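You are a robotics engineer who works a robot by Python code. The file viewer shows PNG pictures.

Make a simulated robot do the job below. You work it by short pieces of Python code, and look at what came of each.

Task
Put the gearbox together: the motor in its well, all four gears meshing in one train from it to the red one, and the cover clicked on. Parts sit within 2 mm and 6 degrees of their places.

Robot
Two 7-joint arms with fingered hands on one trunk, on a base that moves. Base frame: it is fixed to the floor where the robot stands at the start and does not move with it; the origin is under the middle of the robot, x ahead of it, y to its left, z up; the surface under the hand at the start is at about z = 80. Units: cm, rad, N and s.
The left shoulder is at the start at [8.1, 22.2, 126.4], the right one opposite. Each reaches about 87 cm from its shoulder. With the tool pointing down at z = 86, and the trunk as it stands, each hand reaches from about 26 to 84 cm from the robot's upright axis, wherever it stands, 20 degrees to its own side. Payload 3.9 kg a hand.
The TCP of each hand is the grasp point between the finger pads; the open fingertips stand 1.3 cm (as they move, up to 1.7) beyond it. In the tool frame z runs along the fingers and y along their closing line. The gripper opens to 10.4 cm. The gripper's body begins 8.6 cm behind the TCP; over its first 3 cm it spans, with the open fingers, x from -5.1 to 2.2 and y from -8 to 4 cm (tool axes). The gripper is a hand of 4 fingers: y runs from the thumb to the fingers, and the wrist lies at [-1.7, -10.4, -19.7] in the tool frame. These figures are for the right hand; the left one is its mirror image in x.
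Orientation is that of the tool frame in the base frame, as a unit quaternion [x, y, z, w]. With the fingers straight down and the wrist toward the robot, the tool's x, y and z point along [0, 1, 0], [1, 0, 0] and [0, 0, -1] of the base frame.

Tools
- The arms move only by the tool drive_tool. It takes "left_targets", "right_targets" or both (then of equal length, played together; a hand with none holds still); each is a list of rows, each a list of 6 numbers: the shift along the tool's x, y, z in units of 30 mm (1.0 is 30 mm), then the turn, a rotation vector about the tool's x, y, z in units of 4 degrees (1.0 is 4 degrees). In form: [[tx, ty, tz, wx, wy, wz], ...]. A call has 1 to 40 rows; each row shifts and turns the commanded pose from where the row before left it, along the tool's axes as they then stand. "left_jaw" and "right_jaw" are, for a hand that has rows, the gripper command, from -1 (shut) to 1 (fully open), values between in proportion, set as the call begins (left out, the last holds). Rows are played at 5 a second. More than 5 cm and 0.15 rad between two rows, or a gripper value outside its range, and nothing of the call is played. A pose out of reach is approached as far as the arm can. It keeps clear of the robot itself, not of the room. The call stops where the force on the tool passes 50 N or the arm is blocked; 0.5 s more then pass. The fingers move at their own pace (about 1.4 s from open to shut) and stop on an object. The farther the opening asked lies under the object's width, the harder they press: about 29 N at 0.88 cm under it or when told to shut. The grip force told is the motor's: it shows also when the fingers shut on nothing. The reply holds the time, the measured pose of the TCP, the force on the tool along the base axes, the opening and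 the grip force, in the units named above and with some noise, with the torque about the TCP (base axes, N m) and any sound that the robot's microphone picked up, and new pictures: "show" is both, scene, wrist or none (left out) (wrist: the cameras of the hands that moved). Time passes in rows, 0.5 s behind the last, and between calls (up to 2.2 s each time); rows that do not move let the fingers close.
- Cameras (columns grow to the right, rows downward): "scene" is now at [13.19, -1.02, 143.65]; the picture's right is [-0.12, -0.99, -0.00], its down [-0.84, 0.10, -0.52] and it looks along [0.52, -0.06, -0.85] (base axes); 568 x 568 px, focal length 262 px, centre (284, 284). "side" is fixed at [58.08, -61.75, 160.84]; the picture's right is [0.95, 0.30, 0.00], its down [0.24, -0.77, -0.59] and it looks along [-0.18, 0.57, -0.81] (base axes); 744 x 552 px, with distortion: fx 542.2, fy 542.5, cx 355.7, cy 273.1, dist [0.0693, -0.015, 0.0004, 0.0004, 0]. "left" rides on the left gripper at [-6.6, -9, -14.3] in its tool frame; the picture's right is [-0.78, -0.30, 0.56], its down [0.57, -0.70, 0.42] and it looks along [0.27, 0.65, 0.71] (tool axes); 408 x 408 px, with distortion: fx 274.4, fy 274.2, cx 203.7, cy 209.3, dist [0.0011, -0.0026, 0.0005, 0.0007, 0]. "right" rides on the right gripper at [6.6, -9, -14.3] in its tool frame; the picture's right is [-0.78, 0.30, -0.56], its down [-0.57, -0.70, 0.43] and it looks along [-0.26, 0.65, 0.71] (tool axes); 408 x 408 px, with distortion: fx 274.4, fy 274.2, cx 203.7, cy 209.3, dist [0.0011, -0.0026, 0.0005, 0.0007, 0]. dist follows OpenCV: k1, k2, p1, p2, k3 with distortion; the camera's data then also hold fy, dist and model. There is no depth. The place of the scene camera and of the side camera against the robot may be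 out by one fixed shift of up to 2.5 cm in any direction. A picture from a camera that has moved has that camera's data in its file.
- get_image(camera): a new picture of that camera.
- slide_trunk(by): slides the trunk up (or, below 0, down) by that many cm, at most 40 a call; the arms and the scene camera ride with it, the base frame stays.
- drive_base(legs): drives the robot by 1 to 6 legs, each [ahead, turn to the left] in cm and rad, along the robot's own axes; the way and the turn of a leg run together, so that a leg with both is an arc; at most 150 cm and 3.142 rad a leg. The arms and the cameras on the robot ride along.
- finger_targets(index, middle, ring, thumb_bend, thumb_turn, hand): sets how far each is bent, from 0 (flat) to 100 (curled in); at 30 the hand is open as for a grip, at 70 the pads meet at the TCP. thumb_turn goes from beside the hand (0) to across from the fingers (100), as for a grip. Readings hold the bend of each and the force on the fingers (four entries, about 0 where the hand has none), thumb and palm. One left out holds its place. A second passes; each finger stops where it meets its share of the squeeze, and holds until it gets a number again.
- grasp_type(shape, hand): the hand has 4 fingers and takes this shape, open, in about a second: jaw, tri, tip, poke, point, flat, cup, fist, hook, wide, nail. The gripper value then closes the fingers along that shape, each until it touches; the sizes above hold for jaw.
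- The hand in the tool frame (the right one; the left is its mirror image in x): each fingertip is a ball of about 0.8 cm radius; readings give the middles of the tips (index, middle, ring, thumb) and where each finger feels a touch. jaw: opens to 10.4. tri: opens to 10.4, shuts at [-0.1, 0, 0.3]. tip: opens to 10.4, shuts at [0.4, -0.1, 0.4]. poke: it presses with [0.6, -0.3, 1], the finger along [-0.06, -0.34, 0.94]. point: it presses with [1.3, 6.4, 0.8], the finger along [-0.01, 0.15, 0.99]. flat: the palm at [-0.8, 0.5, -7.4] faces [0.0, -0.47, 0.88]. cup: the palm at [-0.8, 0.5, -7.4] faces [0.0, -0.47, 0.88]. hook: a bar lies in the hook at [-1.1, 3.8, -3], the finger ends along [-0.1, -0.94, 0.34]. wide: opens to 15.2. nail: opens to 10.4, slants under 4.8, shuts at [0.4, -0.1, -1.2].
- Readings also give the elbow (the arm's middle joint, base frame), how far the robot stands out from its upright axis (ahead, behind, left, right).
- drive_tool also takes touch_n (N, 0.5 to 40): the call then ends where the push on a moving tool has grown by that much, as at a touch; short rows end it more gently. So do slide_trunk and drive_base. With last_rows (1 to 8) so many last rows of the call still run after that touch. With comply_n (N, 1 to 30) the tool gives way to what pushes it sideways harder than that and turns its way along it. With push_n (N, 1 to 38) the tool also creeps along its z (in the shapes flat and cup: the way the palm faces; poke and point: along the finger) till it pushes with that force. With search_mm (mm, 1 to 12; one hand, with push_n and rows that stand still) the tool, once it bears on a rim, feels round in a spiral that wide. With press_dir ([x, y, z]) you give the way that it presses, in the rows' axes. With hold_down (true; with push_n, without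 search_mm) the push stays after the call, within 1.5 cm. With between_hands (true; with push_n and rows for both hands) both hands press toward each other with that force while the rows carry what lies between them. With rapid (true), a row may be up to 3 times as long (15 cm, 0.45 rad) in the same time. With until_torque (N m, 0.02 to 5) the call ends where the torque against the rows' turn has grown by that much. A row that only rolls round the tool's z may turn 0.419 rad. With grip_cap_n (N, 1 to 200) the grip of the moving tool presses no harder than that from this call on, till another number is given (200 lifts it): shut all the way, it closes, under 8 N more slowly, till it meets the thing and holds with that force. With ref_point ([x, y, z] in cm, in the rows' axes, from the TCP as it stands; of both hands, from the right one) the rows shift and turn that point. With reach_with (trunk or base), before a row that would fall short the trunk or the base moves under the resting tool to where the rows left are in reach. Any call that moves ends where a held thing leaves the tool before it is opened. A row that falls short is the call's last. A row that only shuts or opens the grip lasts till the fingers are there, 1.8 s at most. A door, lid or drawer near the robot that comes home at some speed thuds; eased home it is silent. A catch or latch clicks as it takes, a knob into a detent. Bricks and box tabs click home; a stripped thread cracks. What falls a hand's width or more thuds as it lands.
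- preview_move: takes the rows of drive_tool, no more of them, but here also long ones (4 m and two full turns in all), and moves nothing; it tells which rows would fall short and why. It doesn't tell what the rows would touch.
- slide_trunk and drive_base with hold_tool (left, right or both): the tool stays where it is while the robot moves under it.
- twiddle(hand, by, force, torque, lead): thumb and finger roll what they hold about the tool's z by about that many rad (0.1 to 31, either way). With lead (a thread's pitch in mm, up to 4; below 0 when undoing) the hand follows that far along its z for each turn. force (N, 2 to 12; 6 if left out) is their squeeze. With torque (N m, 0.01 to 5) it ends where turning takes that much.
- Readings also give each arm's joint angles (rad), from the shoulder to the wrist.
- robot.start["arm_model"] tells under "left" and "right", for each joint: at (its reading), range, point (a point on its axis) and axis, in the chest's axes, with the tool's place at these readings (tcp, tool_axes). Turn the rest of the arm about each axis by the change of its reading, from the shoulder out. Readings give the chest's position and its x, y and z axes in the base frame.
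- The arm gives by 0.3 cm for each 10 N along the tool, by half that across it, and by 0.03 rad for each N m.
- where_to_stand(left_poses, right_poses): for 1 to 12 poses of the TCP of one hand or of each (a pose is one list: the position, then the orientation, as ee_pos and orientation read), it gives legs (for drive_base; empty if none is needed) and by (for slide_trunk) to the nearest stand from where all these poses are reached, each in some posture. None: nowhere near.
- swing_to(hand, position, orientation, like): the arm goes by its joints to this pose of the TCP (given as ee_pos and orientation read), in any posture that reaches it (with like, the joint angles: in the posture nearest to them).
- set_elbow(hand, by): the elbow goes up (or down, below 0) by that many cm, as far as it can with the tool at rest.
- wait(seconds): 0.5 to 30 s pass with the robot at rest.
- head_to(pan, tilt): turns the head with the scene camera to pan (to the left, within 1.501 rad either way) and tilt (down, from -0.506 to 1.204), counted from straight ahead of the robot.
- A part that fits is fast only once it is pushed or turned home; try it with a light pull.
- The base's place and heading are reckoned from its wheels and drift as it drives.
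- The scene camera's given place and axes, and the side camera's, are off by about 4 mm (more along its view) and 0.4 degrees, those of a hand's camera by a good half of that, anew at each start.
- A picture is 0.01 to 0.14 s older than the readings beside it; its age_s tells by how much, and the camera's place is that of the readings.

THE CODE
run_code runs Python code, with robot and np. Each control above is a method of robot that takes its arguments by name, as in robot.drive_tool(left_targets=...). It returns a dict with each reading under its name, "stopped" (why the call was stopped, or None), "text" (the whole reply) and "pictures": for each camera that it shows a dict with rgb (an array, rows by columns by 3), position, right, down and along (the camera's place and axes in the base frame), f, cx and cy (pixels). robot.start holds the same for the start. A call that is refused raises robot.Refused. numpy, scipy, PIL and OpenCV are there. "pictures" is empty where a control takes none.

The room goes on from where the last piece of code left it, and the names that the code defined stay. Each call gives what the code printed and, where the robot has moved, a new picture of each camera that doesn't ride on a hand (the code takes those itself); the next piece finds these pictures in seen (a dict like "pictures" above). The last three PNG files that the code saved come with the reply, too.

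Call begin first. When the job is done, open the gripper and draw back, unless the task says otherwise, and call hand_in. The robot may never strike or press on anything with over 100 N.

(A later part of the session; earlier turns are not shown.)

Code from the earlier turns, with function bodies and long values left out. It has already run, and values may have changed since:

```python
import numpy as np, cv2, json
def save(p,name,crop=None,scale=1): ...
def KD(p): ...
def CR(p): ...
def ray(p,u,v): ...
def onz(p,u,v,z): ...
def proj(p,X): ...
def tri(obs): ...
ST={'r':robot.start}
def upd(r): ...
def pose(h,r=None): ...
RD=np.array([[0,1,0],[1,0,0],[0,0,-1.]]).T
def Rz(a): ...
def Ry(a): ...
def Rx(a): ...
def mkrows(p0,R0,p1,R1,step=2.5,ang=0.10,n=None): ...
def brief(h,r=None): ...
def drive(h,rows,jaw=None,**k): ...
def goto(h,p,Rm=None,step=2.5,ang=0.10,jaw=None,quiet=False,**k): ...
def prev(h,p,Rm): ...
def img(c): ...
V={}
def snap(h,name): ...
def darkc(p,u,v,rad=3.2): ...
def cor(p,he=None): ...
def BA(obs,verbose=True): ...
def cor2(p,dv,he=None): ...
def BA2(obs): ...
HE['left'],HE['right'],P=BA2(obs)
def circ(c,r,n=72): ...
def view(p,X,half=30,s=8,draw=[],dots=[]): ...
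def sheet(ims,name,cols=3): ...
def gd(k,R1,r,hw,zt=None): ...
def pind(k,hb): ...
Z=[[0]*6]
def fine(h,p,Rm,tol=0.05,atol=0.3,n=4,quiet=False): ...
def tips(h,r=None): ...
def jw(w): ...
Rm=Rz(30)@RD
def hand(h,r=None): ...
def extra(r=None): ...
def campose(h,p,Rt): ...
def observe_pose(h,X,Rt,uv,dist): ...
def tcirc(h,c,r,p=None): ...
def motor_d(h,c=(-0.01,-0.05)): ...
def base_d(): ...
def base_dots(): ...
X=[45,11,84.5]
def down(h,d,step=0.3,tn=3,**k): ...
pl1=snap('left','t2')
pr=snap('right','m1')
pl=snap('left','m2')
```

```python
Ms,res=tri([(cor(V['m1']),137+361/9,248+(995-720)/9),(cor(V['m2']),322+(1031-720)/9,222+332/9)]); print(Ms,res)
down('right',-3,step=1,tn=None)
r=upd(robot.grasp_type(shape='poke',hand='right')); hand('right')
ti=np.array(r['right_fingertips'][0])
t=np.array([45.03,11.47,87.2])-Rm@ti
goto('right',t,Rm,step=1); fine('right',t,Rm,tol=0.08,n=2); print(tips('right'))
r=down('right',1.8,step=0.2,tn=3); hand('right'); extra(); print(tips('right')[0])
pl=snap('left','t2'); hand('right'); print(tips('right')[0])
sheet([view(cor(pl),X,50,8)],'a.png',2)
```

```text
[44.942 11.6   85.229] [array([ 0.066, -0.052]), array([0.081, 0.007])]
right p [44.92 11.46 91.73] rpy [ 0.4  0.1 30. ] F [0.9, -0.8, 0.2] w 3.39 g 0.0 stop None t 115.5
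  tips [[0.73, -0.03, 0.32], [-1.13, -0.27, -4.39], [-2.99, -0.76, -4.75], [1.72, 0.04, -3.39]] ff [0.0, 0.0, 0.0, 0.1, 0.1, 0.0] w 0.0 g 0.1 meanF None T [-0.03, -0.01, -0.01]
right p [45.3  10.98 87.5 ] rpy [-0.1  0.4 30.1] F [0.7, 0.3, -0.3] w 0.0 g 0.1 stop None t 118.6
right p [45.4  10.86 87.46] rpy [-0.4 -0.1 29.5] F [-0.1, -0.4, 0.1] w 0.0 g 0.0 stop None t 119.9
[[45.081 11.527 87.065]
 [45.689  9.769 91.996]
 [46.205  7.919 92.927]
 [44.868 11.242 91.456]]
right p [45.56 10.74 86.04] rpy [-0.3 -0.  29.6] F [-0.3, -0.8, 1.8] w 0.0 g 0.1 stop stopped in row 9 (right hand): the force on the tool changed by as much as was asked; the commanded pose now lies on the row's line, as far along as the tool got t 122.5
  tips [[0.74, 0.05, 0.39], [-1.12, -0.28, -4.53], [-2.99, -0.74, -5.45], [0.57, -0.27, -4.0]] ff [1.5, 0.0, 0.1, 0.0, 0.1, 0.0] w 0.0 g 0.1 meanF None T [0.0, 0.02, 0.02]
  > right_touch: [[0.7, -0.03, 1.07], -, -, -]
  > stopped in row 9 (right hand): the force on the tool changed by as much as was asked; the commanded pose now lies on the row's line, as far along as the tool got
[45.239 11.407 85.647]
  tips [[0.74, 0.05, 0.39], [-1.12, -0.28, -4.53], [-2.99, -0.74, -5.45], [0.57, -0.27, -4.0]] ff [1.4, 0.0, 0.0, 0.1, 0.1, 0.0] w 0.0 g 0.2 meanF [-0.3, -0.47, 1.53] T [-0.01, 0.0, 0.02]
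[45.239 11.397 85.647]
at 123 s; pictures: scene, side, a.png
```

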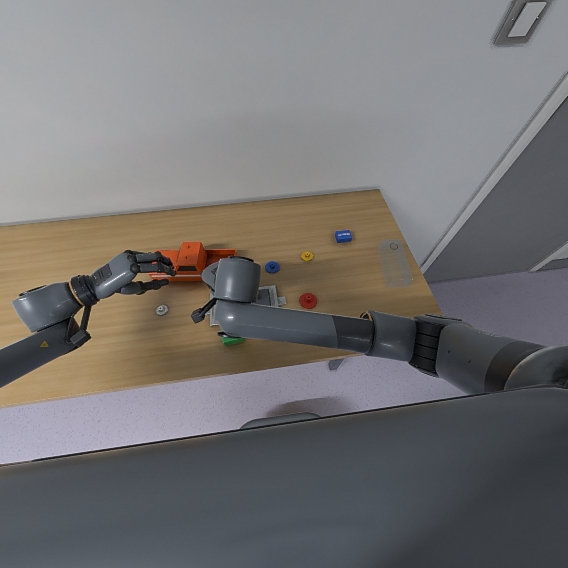

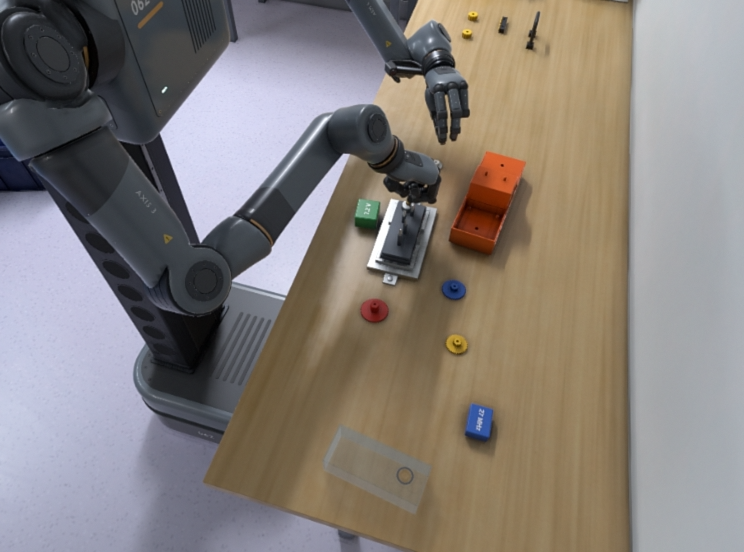

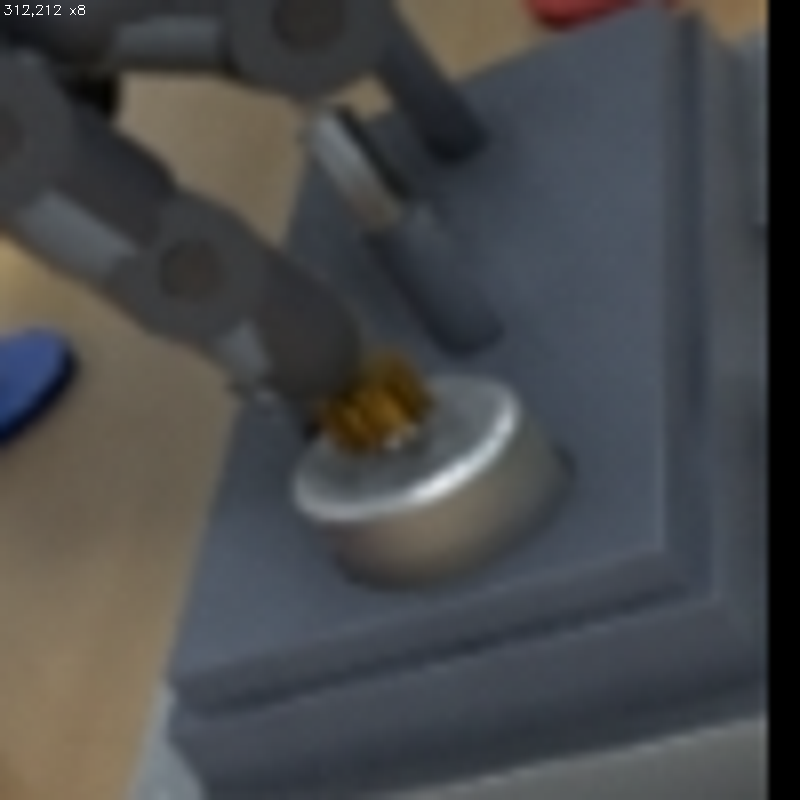

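```python
r=drive('right',Z*5,push_n=8); brief('right'); hand('right'); extra()
r=down('right',-4,step=1,tn=None)
pl=snap('left','m3')
sheet([view(cor(V['m2']),X,30,10),view(cor(pl),X,30,10)],'a.png',2)
```

```text
right p [45.43 10.77 86.09] rpy [-0.2 -0.4 29.5] F [2.7, -0.5, 7.5] w 0.0 g 0.0 stop None t 124.3
  tips [[0.65, -0.1, 0.25], [-1.12, -0.28, -4.53], [-2.99, -0.74, -5.45], [0.57, -0.27, -4.0]] ff [7.6, 0.1, 0.0, 0.0, 0.0, 0.0] w 0.0 g 0.0 meanF [0.71, 0.34, 5.85] T [0.06, -0.03, -0.03]
  > right_touch: [[0.71, -0.09, 0.89], -, -, -]
right p [45.55 10.68 89.64] rpy [-0.3 -0.  29.5] F [-0.1, 0.3, -1.4] w 0.0 g 0.0 stop None t 125.5
at 126 s; pictures: scene, side, a.png
```

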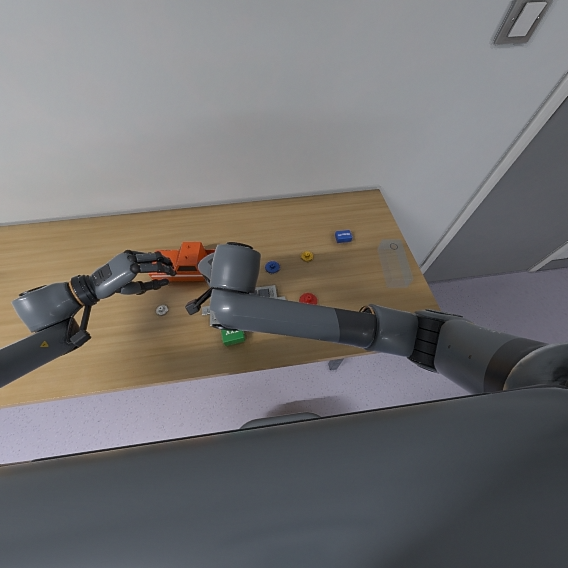

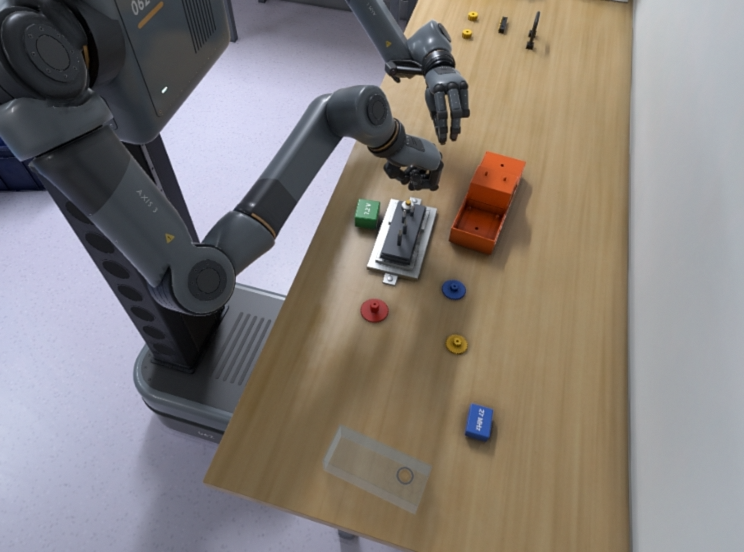

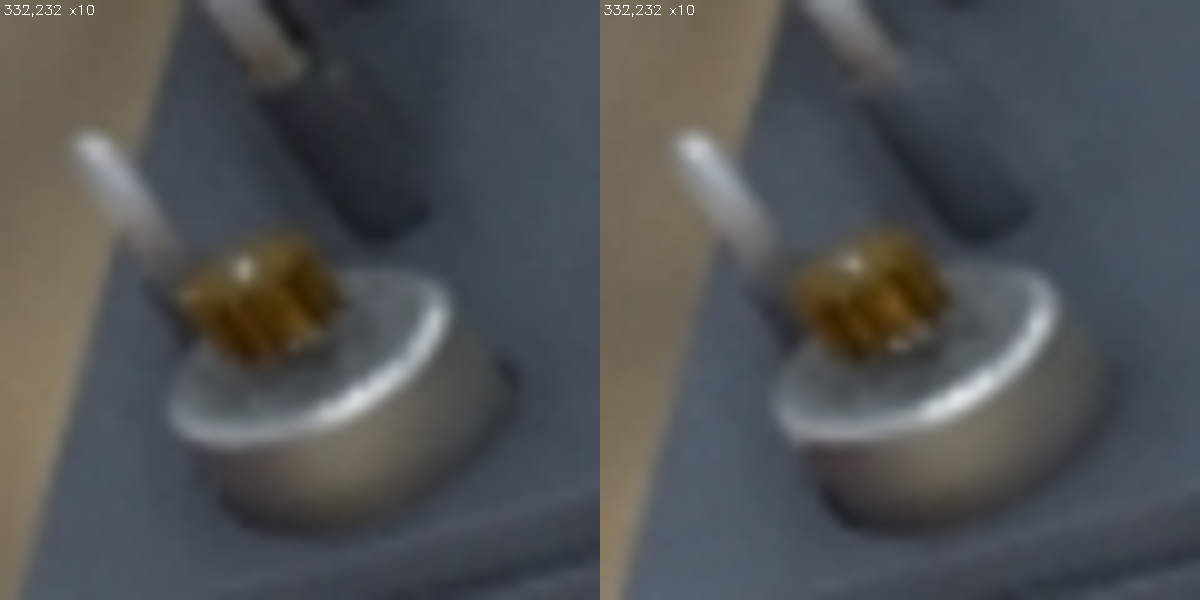

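```python
goto('right',[48,2,95],Rm)
upd(robot.grasp_type(shape='tri',hand='right'))
ROr=Rz(85)@Ry(-48)@RD; POr=np.array([53.5,-1.0,93.0])
print(prev('right',POr,ROr))
goto('right',POr,ROr,jaw=jw(2.0)); print(ST['r']['right_joint angles'],ST['r']['right_elbow'])
Rl=RD.copy()
goto('left',[47,27,93],Rl,jaw=jw(2.4))
goto('left',[47.1,28,86],Rl); fine('left',[47.0,28.0,84.0],Rl,tol=0.1); hand('left')
pl=snap('left','w0'); pr=snap('right','o0'); save(pr,'b.png',scale=2.5)
Wd=lambda c,R1=1.52,r=.64,hw=.8:[circ(c,r),circ(np.array(c)-[0,0,hw],R1)]
sheet([view(cor(pl),P['W'],50,8,Wd(P['W']+[0,0,.2]),[tips('left')])],'a.png')
```

```text
right p [47.96  1.9  94.89] rpy [ 0.3  0.  29.9] F [0.4, -0.7, 0.3] w 0.0 g 0.0 stop None t 127.6
every row is in reach
right fingertips at the last pose, as now bent (base frame): [[52.6, 3.2, 97.0], [54.9, 3.0, 96.8], [56.0, -5.7, 96.0], [53.1, -4.7, 88.4]]
right p [53.43 -1.06 93.04] rpy [ -0.2 -48.2  85.5] F [0.3, 0.2, 0.3] w 2.17 g 0.0 stop None t 131.7
[0.438, 0.635, -0.531, 1.522, 2.215, -0.979, -1.484] [22.04, -37.31, 105.62]
left p [47.02 26.97 92.94] rpy [0. 0. 0.] F [-0.8, 0.0, 0.4] w 2.3 g 0.1 stop None t 134.9
left p [47.1  28.03 86.2 ] rpy [ 0.1 -0.1 -0.2] F [-0.6, -0.8, 0.1] w 2.3 g 0.0 stop None t 136.1
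left p [46.98 28.   83.87] rpy [0.2 0.2 0.3] F [0.4, -0.1, 0.6] w 2.3 g 0.0 stop None t 139.0
  tips [[-0.87, 2.03, 0.36], [1.13, 1.98, 0.4], [2.98, -0.71, -5.39], [-0.04, -2.05, 0.42]] ff [0.0, 0.0, 0.0, 0.0, 0.1, 0.1] w 2.3 g 0.0 meanF [-0.31, -0.42, -0.21] T [-0.03, -0.01, 0.01]
at 140 s; pictures: scene, side, b.png, a.png
```

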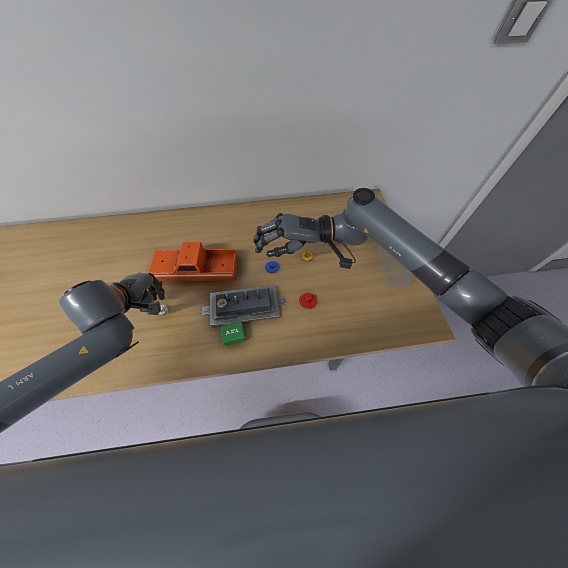

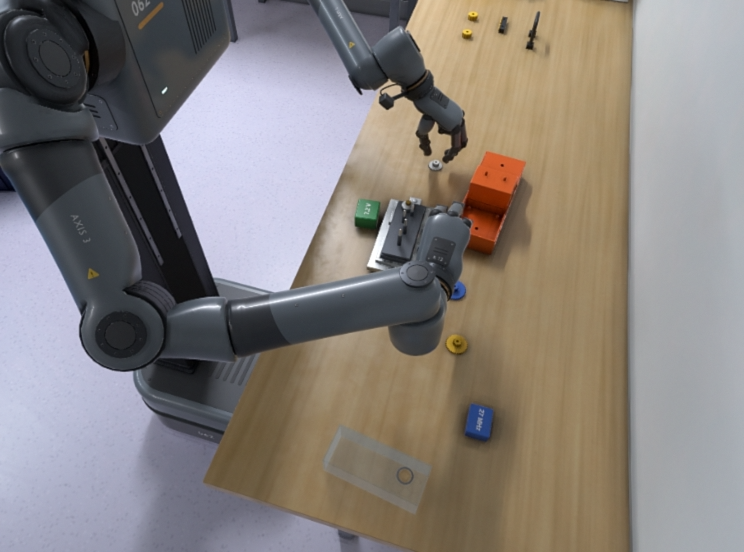

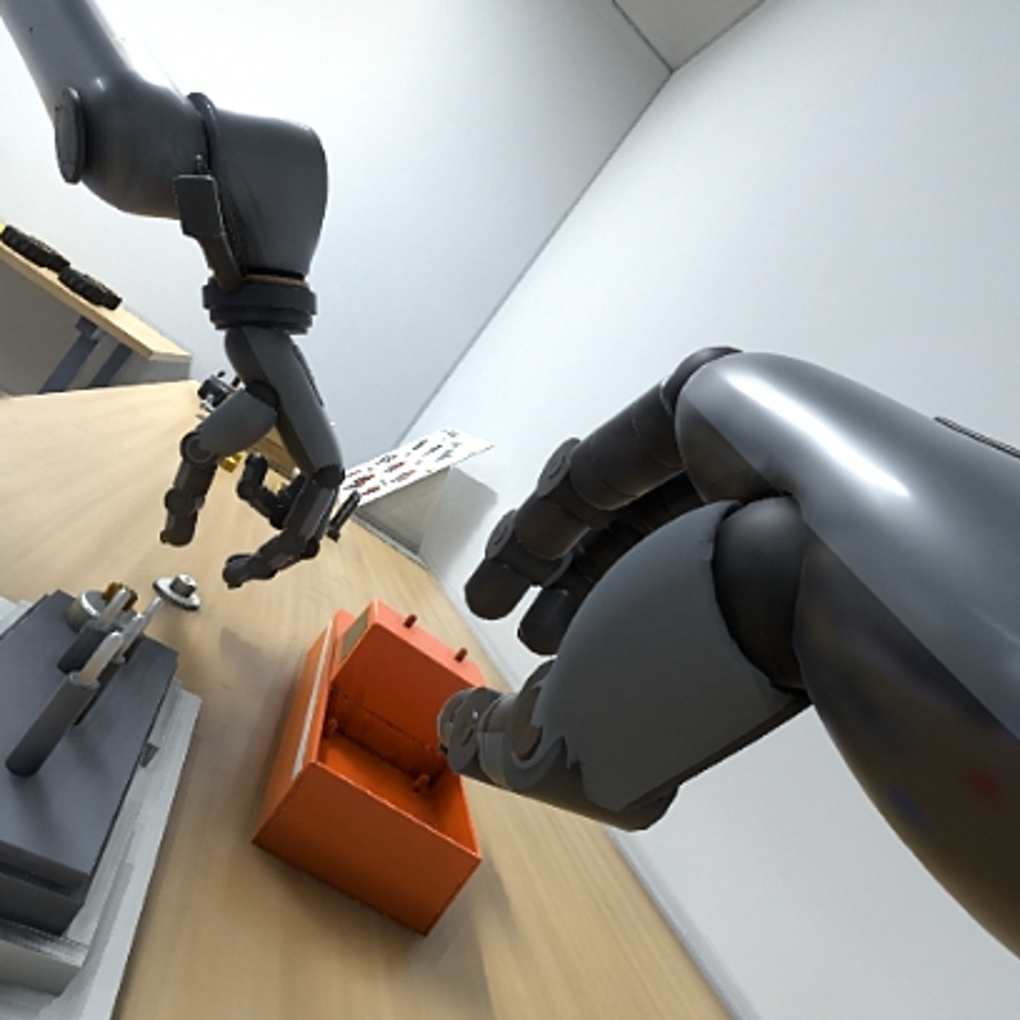

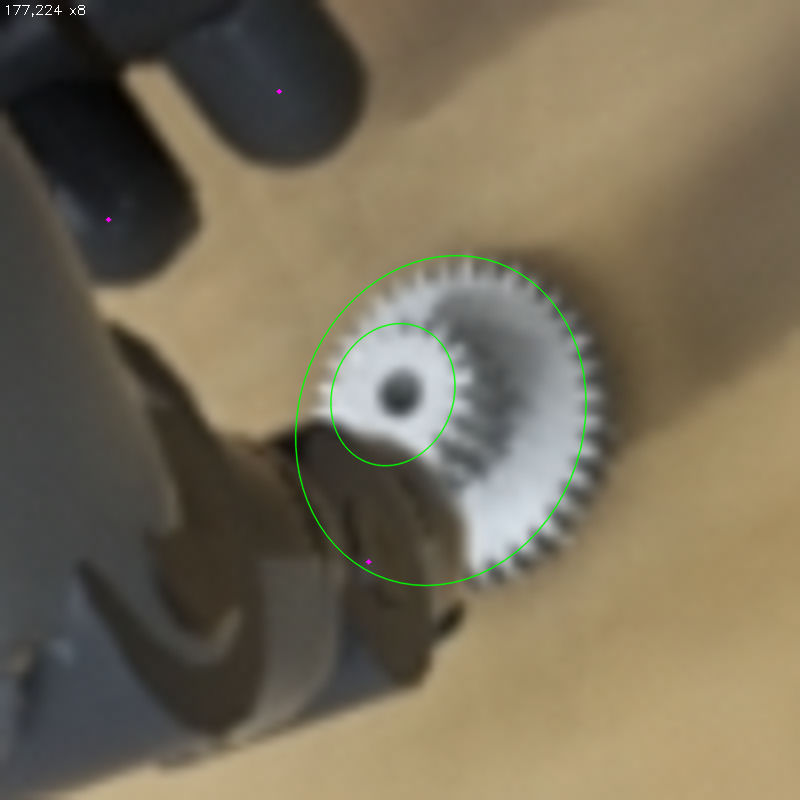

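```python
r=drive('left',Z*2,jw(1.9))
p0,R0=pose('left')
r=drive('left',mkrows(p0,R0,[46.97,27.97,81.85],Rl,0.25),touch_n=2.5); brief('left'); hand('left'); extra()
pl=snap('left','w1'); pr=snap('right','o1'); brief('left'); hand('left'); print(tips('left'))
sheet([view(cor(pl),P['W'],40,9,Wd(P['W']+[0,0,.2]),[tips('left')]),view(cor(pr),P['W'],30,12,[],[tips('left')])],'a.png')
```

```text
left p [47.05 27.73 81.76] rpy [ 0.2 -0.2  0.1] F [0.4, -0.1, -0.1] w 1.9 g 0.1 stop None t 143.7
  tips [[-0.74, 1.66, 0.35], [1.02, 1.69, 0.41], [2.98, -0.71, -5.39], [0.08, -1.81, 0.28]] ff [0.0, 0.0, 0.0, 0.0, 0.0, 0.0] w 1.9 g 0.1 meanF None T [0.0, -0.01, 0.02]
left p [47.05 27.73 81.78] rpy [ 0.2 -0.2  0.1] F [0.6, 0.8, -0.3] w 1.9 g 0.1 stop None t 145.1
  tips [[-0.74, 1.66, 0.35], [1.02, 1.69, 0.41], [2.98, -0.71, -5.39], [0.08, -1.81, 0.28]] ff [0.1, 0.0, 0.0, 0.1, 0.0, 0.1] w 1.9 g 0.1 meanF [-0.02, -0.14, 0.35] T [0.03, 0.0, 0.02]
[[48.713 26.994 81.434]
 [48.74  28.754 81.382]
 [46.313 30.686 87.18 ]
 [45.241 27.809 81.493]]
at 145 s; pictures: scene, side, a.png
```

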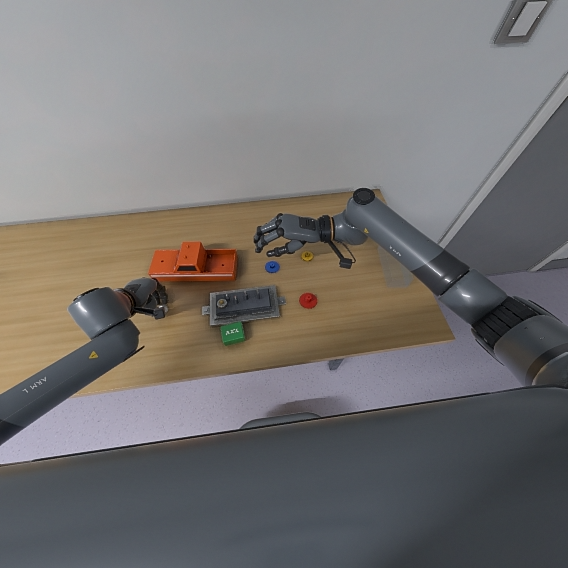

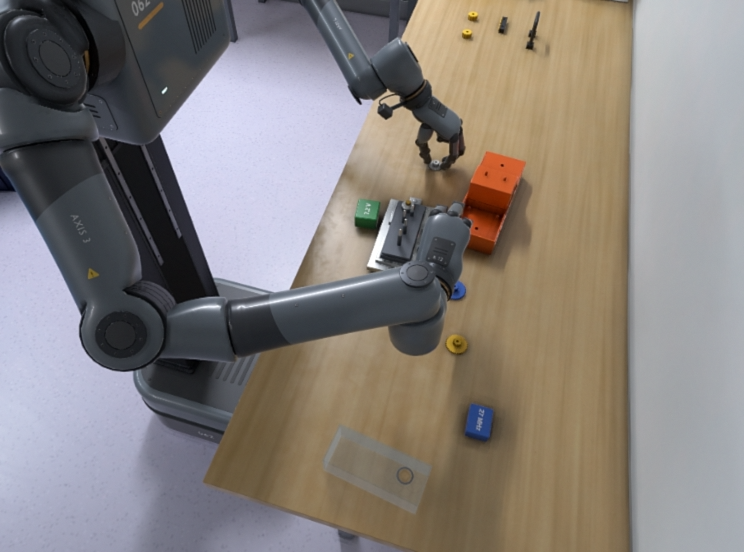

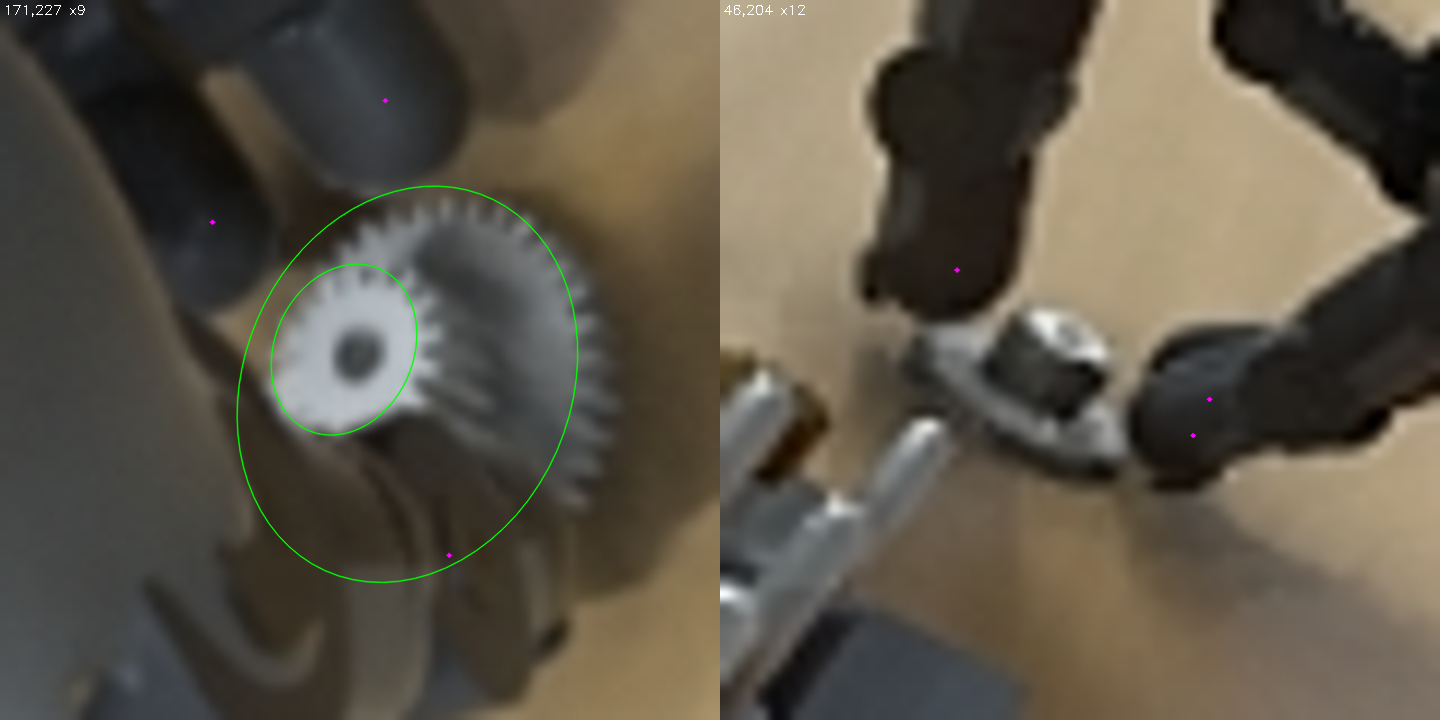

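```python
Wh,res=tri([(cor(V['w1']),171+358/9,227+356/9),(cor(V['o1']),46+347/12,204+335/12)]); print(Wh,res)
def shift(h,d,n=1,rest=2,**k):
    _,R0=pose(h); t=R0.T@np.array(d,float)/3/n
    r=drive(h,[[*map(float,t),0,0,0]]*n+Z*rest,**k); brief(h); return r
shift('left',[0,0.2,-0.05],2)
r=drive('left',Z*5,-1,grip_cap_n=5); hand('left'); extra()
pl=snap('left','w2'); pr=snap('right','o2'); brief('left'); hand('left'); extra(); print(tips('left'))
sheet([view(cor(pl),P['W'],40,9,[],[tips('left')]),view(cor(pr),P['W'],30,12,[],[tips('left')])],'a.png')
```

```text
[46.84  27.893 81.499] [array([0.836, 0.921]), array([ 0.57 , -0.036])]
left p [47.   28.07 81.96] rpy [ 0.2 -0.2  0.1] F [-0.8, -0.3, 0.5] w 1.9 g 0.0 stop None t 146.0
  tips [[-0.82, 1.03, 0.41], [1.08, 0.85, 0.31], [3.04, -0.67, -5.9], [0.05, -0.74, 0.15]] ff [2.1, 1.5, 0.0, 0.0, 2.7, 0.0] w 0.44 g 4.0 meanF [0.11, -0.05, 0.3] T [0.0, 0.0, 0.01]
  > left_touch: [[-0.32, 0.7, 0.54], [0.65, 0.52, 0.59], -, [0.19, -0.25, 0.59]]
left p [47.   28.1  81.93] rpy [ 0.2 -0.2  0.1] F [0.0, 1.3, 2.6] w 0.29 g 4.6 stop None t 149.0
  tips [[-0.82, 1.03, 0.41], [1.11, 0.63, 0.36], [2.91, -0.46, -6.18], [0.02, -0.74, 0.32]] ff [2.7, 1.8, 0.0, 0.0, 3.3, 0.1] w 0.29 g 4.6 meanF [0.17, -0.13, 1.92] T [-0.02, -0.01, 0.0]
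  > left_touch: [[-0.4, 0.69, 0.63], [0.57, 0.44, 0.58], -, [0.08, -0.2, 0.62]]
[[48.033 27.283 81.521]
 [47.63  29.212 81.577]
 [46.51  30.983 88.12 ]
 [46.261 28.12  81.607]]
at 149 s; pictures: scene, side, a.png
```

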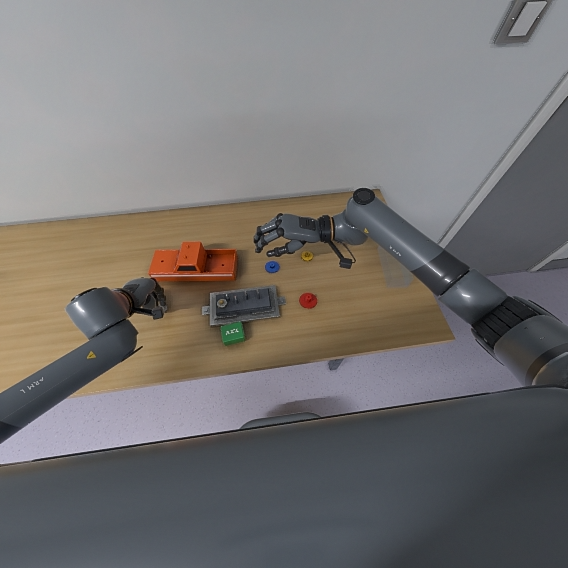

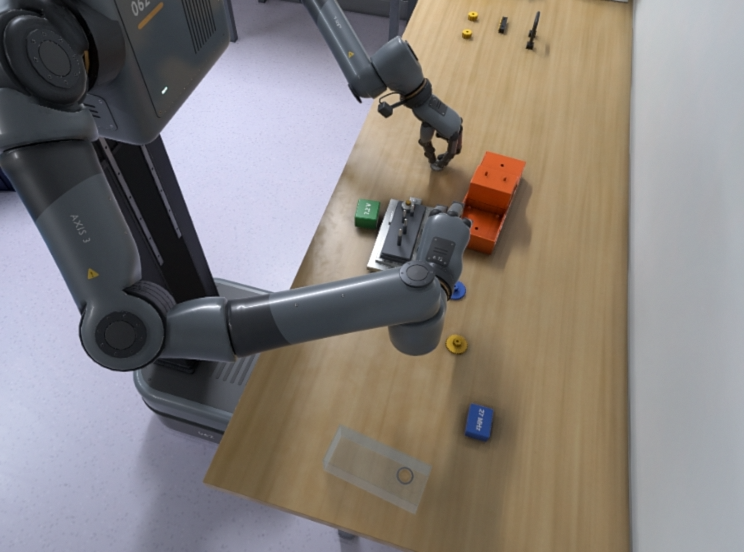

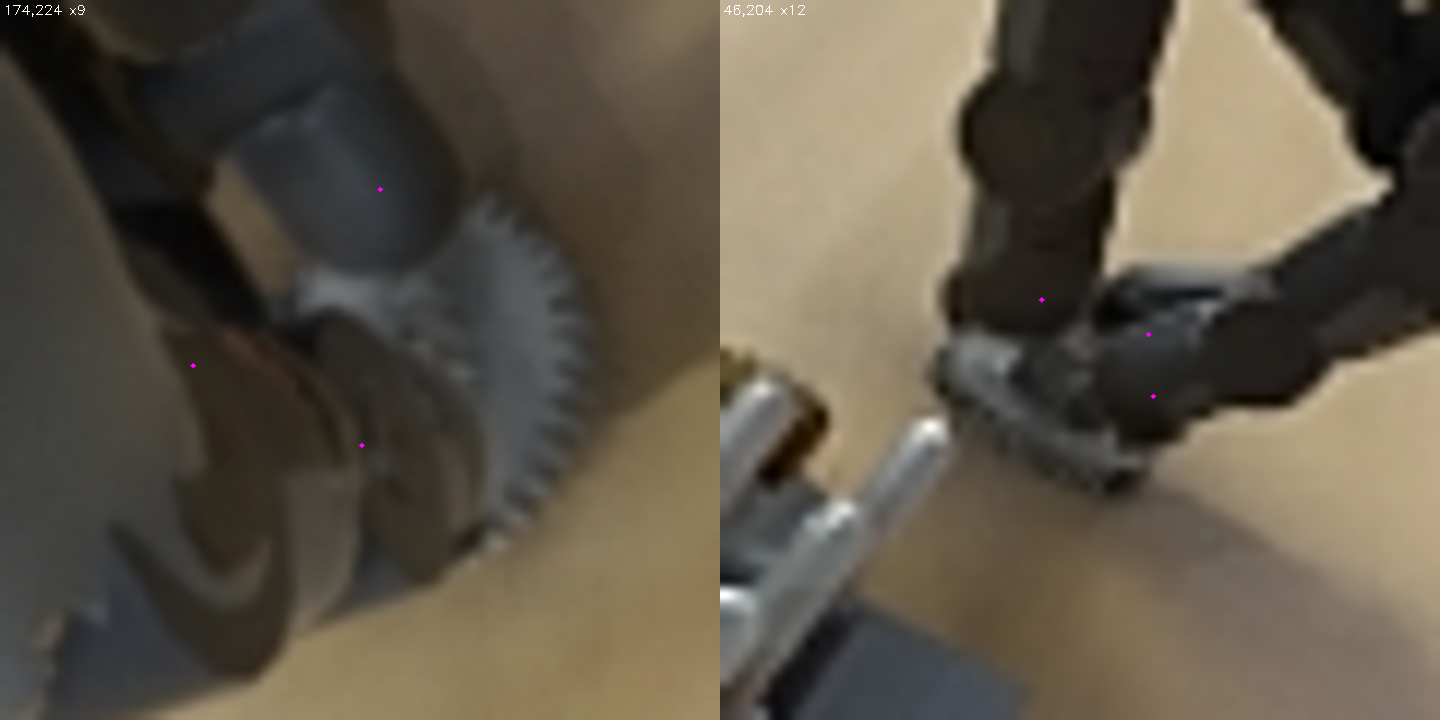

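```python
r=drive('left',Z*4,jw(1.25)); hand('left'); brief('left')
r=down('left',0.8,step=0.08,tn=1.5); hand('left'); extra()
pl=snap('left','w2'); pr=snap('right','o2'); brief('left'); hand('left'); extra(); print(tips('left'))
sheet([view(cor(pl),P['W'],40,9,[],[tips('left')]),view(cor(pr),P['W'],30,12,[],[tips('left')])],'a.png')
```

```text
tips [[-0.74, 1.4, 0.33], [1.07, 1.31, 0.41], [3.02, -0.69, -5.43], [0.02, -1.47, 0.3]] ff [0.0, 0.1, 0.0, 0.0, 0.0, 0.1] w 1.17 g 0.1 meanF [0.0, -0.14, 0.73] T [0.0, 0.0, 0.01]
left p [46.89 27.96 81.76] rpy [ 0.2 -0.2  0.1] F [-0.3, 0.2, -0.6] w 1.17 g 0.1 stop None t 150.8
left p [47.04 28.24 81.69] rpy [ 0.2 -0.2  0.1] F [0.5, -0.1, 1.1] w 1.21 g 0.0 stop stopped in row 5 (left hand): the force on the tool changed by as much as was asked; the commanded pose now lies on the row's line, as far along as the tool got t 152.3
  tips [[-0.74, 1.4, 0.33], [1.07, 1.31, 0.41], [3.02, -0.69, -5.43], [0.02, -1.47, 0.3]] ff [0.6, 0.0, 0.0, 0.1, 0.1, 0.0] w 1.21 g 0.0 meanF None T [0.0, 0.01, -0.02]
  > left_touch: [[-0.7, 1.46, 1.24], -, -, -]
  > stopped in row 5 (left hand): the force on the tool changed by as much as was asked; the commanded pose now lies on the row's line, as far along as the tool got
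left p [47.06 28.24 81.66] rpy [ 0.2 -0.2  0.1] F [0.0, -0.1, -0.2] w 1.27 g 0.1 stop None t 153.7
  tips [[-0.8, 1.35, 0.44], [1.07, 1.31, 0.41], [3.02, -0.69, -5.43], [0.02, -1.47, 0.3]] ff [0.0, 0.0, 0.1, 0.1, 0.0, 0.0] w 1.27 g 0.1 meanF [-0.12, -0.14, -0.07] T [0.05, -0.03, -0.03]
[[48.413 27.444 81.222]
 [48.37  29.314 81.26 ]
 [46.343 31.236 87.1  ]
 [45.591 28.259 81.354]]
at 154 s; pictures: scene, side, a.png
```

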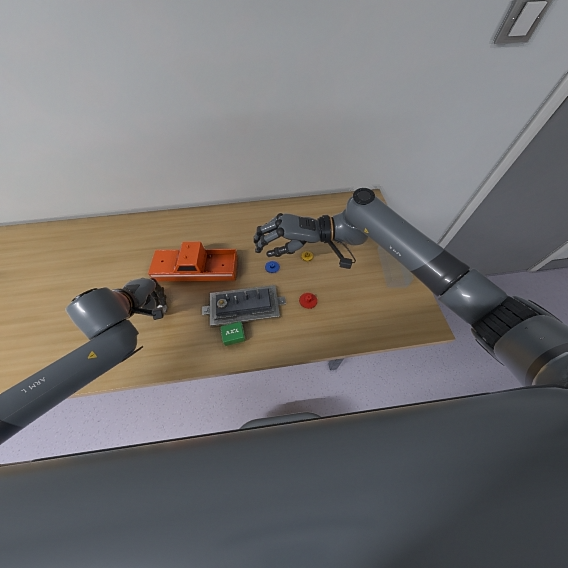

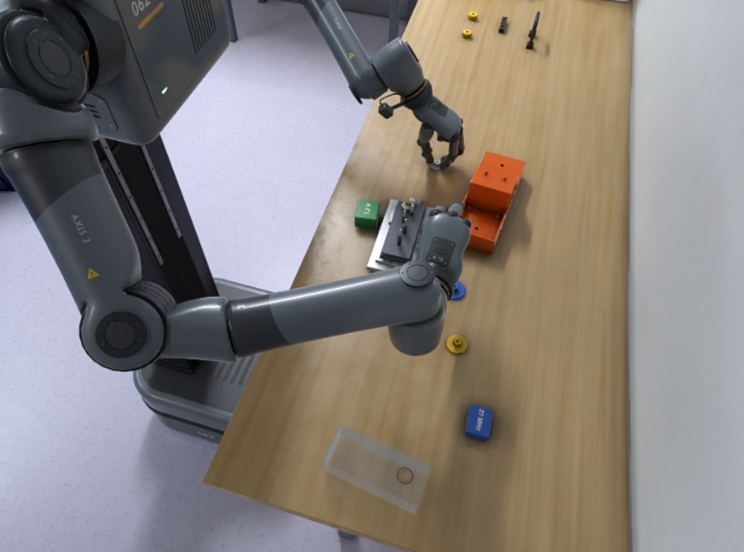

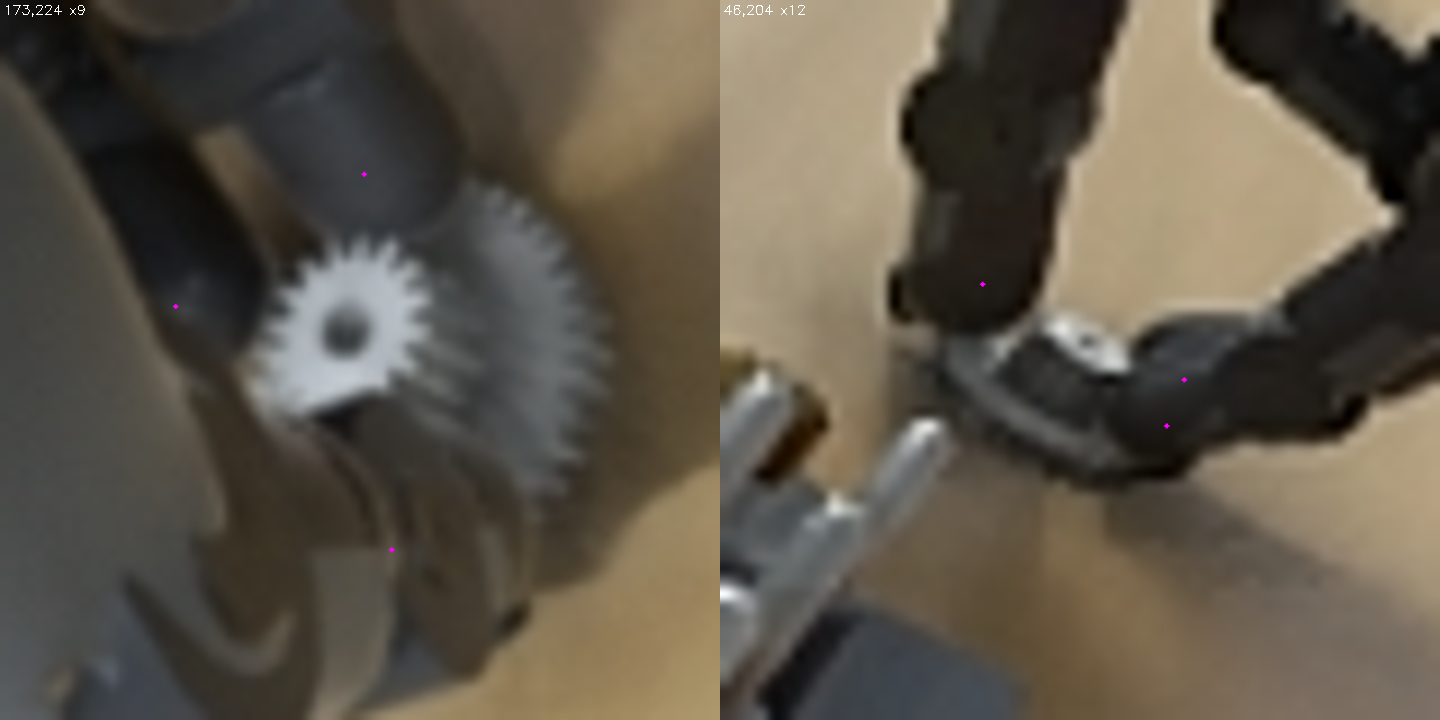

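```python
r=drive('left',Z*4,-1,grip_cap_n=5); hand('left'); extra(); brief('left')
pl=snap('left','w3'); pr=snap('right','o3'); brief('left'); hand('left'); extra(); print(tips('left'))
sheet([view(cor(pl),P['W'],40,9,[],[tips('left')]),view(cor(pr),P['W'],30,12,[],[tips('left')])],'a.png')
```

```text
tips [[-0.85, 1.29, 0.4], [1.13, 0.62, 0.33], [3.03, -0.7, -6.01], [0.02, -0.92, 0.23]] ff [3.6, 1.6, 0.0, 0.0, 3.2, 0.0] w 0.28 g 3.8 meanF [-0.09, 0.15, 1.03] T [-0.05, -0.01, -0.01]
  > left_touch: [[-0.47, 1.07, 0.64], [0.57, 0.58, 0.33], -, [0.03, -0.21, 0.31]]
left p [47.05 28.24 81.7 ] rpy [ 0.2 -0.3  0.1] F [-0.5, 0.2, 1.7] w 0.28 g 3.8 stop None t 155.2
left p [47.05 28.24 81.7 ] rpy [ 0.2 -0.3  0.1] F [0.3, 1.2, 1.7] w 0.28 g 3.9 stop None t 156.6
  tips [[-0.93, 1.18, 0.38], [1.13, 0.62, 0.33], [2.98, -0.61, -6.1], [0.02, -0.92, 0.23]] ff [3.5, 1.6, 0.0, 0.1, 3.3, 0.1] w 0.28 g 3.9 meanF [0.28, 0.43, 1.22] T [-0.01, 0.03, 0.03]
  > left_touch: [[-0.48, 1.04, 0.67], [0.63, 0.49, 0.41], -, [-0.02, -0.29, 0.27]]
[[48.233 27.313 81.324]
 [47.67  29.372 81.377]
 [46.401 31.202 87.805]
 [46.131 28.259 81.465]]
at 157 s; pictures: scene, side, a.png
```

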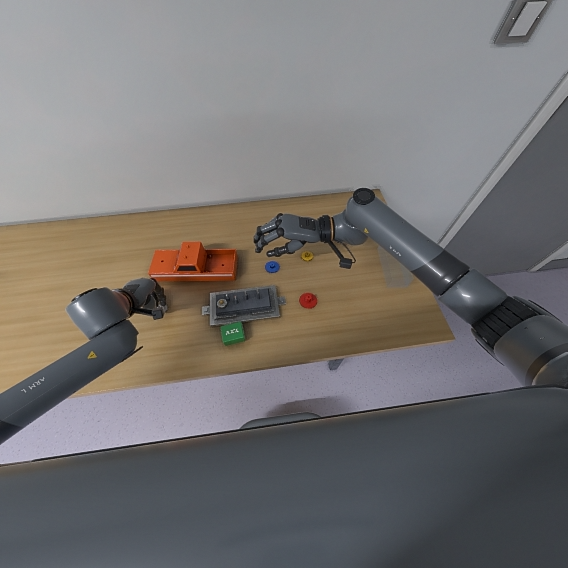

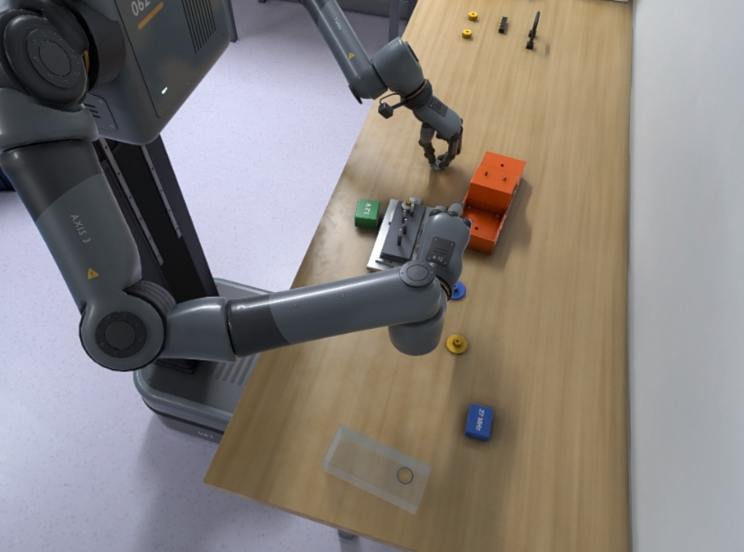

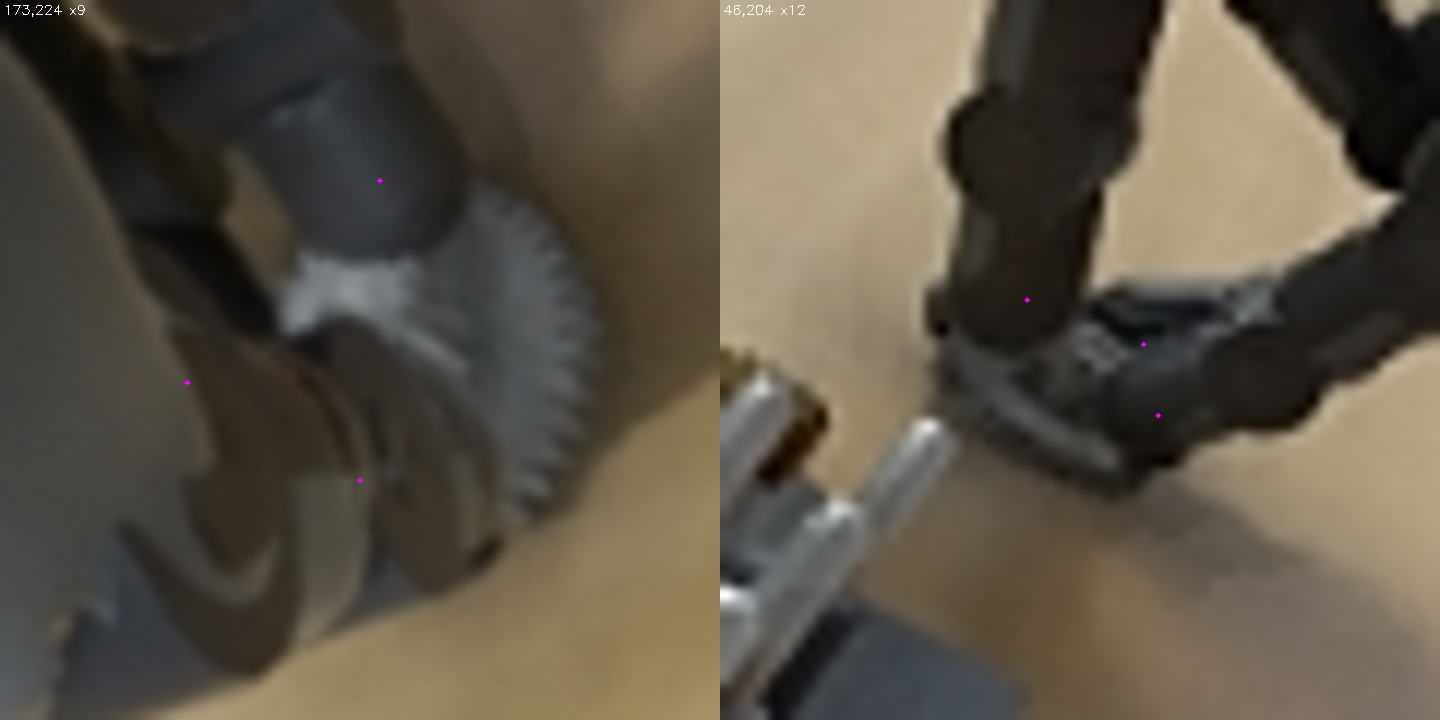

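```python
r=down('left',-1.5,step=0.3,tn=None); hand('left'); extra()
pl=snap('left','w4'); pr=snap('right','o4'); brief('left'); hand('left'); extra()
def gear_d(h,c,R1,r=.64,hw=.88,th=.35,p=None): 
    c=np.array(c,float); return [tcirc(h,c,r,p),tcirc(h,c+[0,0,hw],R1,p),tcirc(h,c+[0,0,hw+th],R1,p)]
gw=[0.03,0.35,0.37]; Xg=pose('left')[0]
sheet([view(cor(pl),Xg,40,9,gear_d('left',gw,1.52)),view(cor(pr),Xg,30,12,gear_d('left',gw,1.52))],'a.png')
```

```text
left p [47.2  28.14 83.07] rpy [ 0.2 -0.2  0.1] F [-0.5, -0.1, -0.4] w 0.47 g 3.3 stop None t 157.8
  tips [[-0.75, 1.23, 0.46], [1.13, 0.62, 0.33], [2.98, -0.61, -6.1], [-0.14, -0.88, 0.2]] ff [3.2, 1.2, 0.0, 0.0, 3.4, 0.0] w 0.47 g 3.3 meanF None T [0.01, -0.01, 0.06]
  > left_touch: [[-0.46, 0.89, 0.36], [0.49, 0.67, 0.35], -, [-0.06, -0.23, 0.29]]
left p [47.19 28.14 83.05] rpy [ 0.2 -0.2  0.1] F [0.6, 0.8, -0.2] w 0.45 g 4.1 stop None t 159.2
  tips [[-0.75, 1.23, 0.46], [1.13, 0.62, 0.33], [2.98, -0.61, -6.1], [-0.05, -0.88, 0.09]] ff [2.9, 1.3, 0.0, 0.0, 3.0, 0.1] w 0.45 g 4.1 meanF [-0.05, -0.05, -0.17] T [-0.01, 0.03, -0.01]
  > left_touch: [[-0.43, 0.91, 0.42], [0.52, 0.51, 0.27], -, [-0.03, -0.17, 0.28]]
at 159 s; pictures: scene, side, a.png
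```

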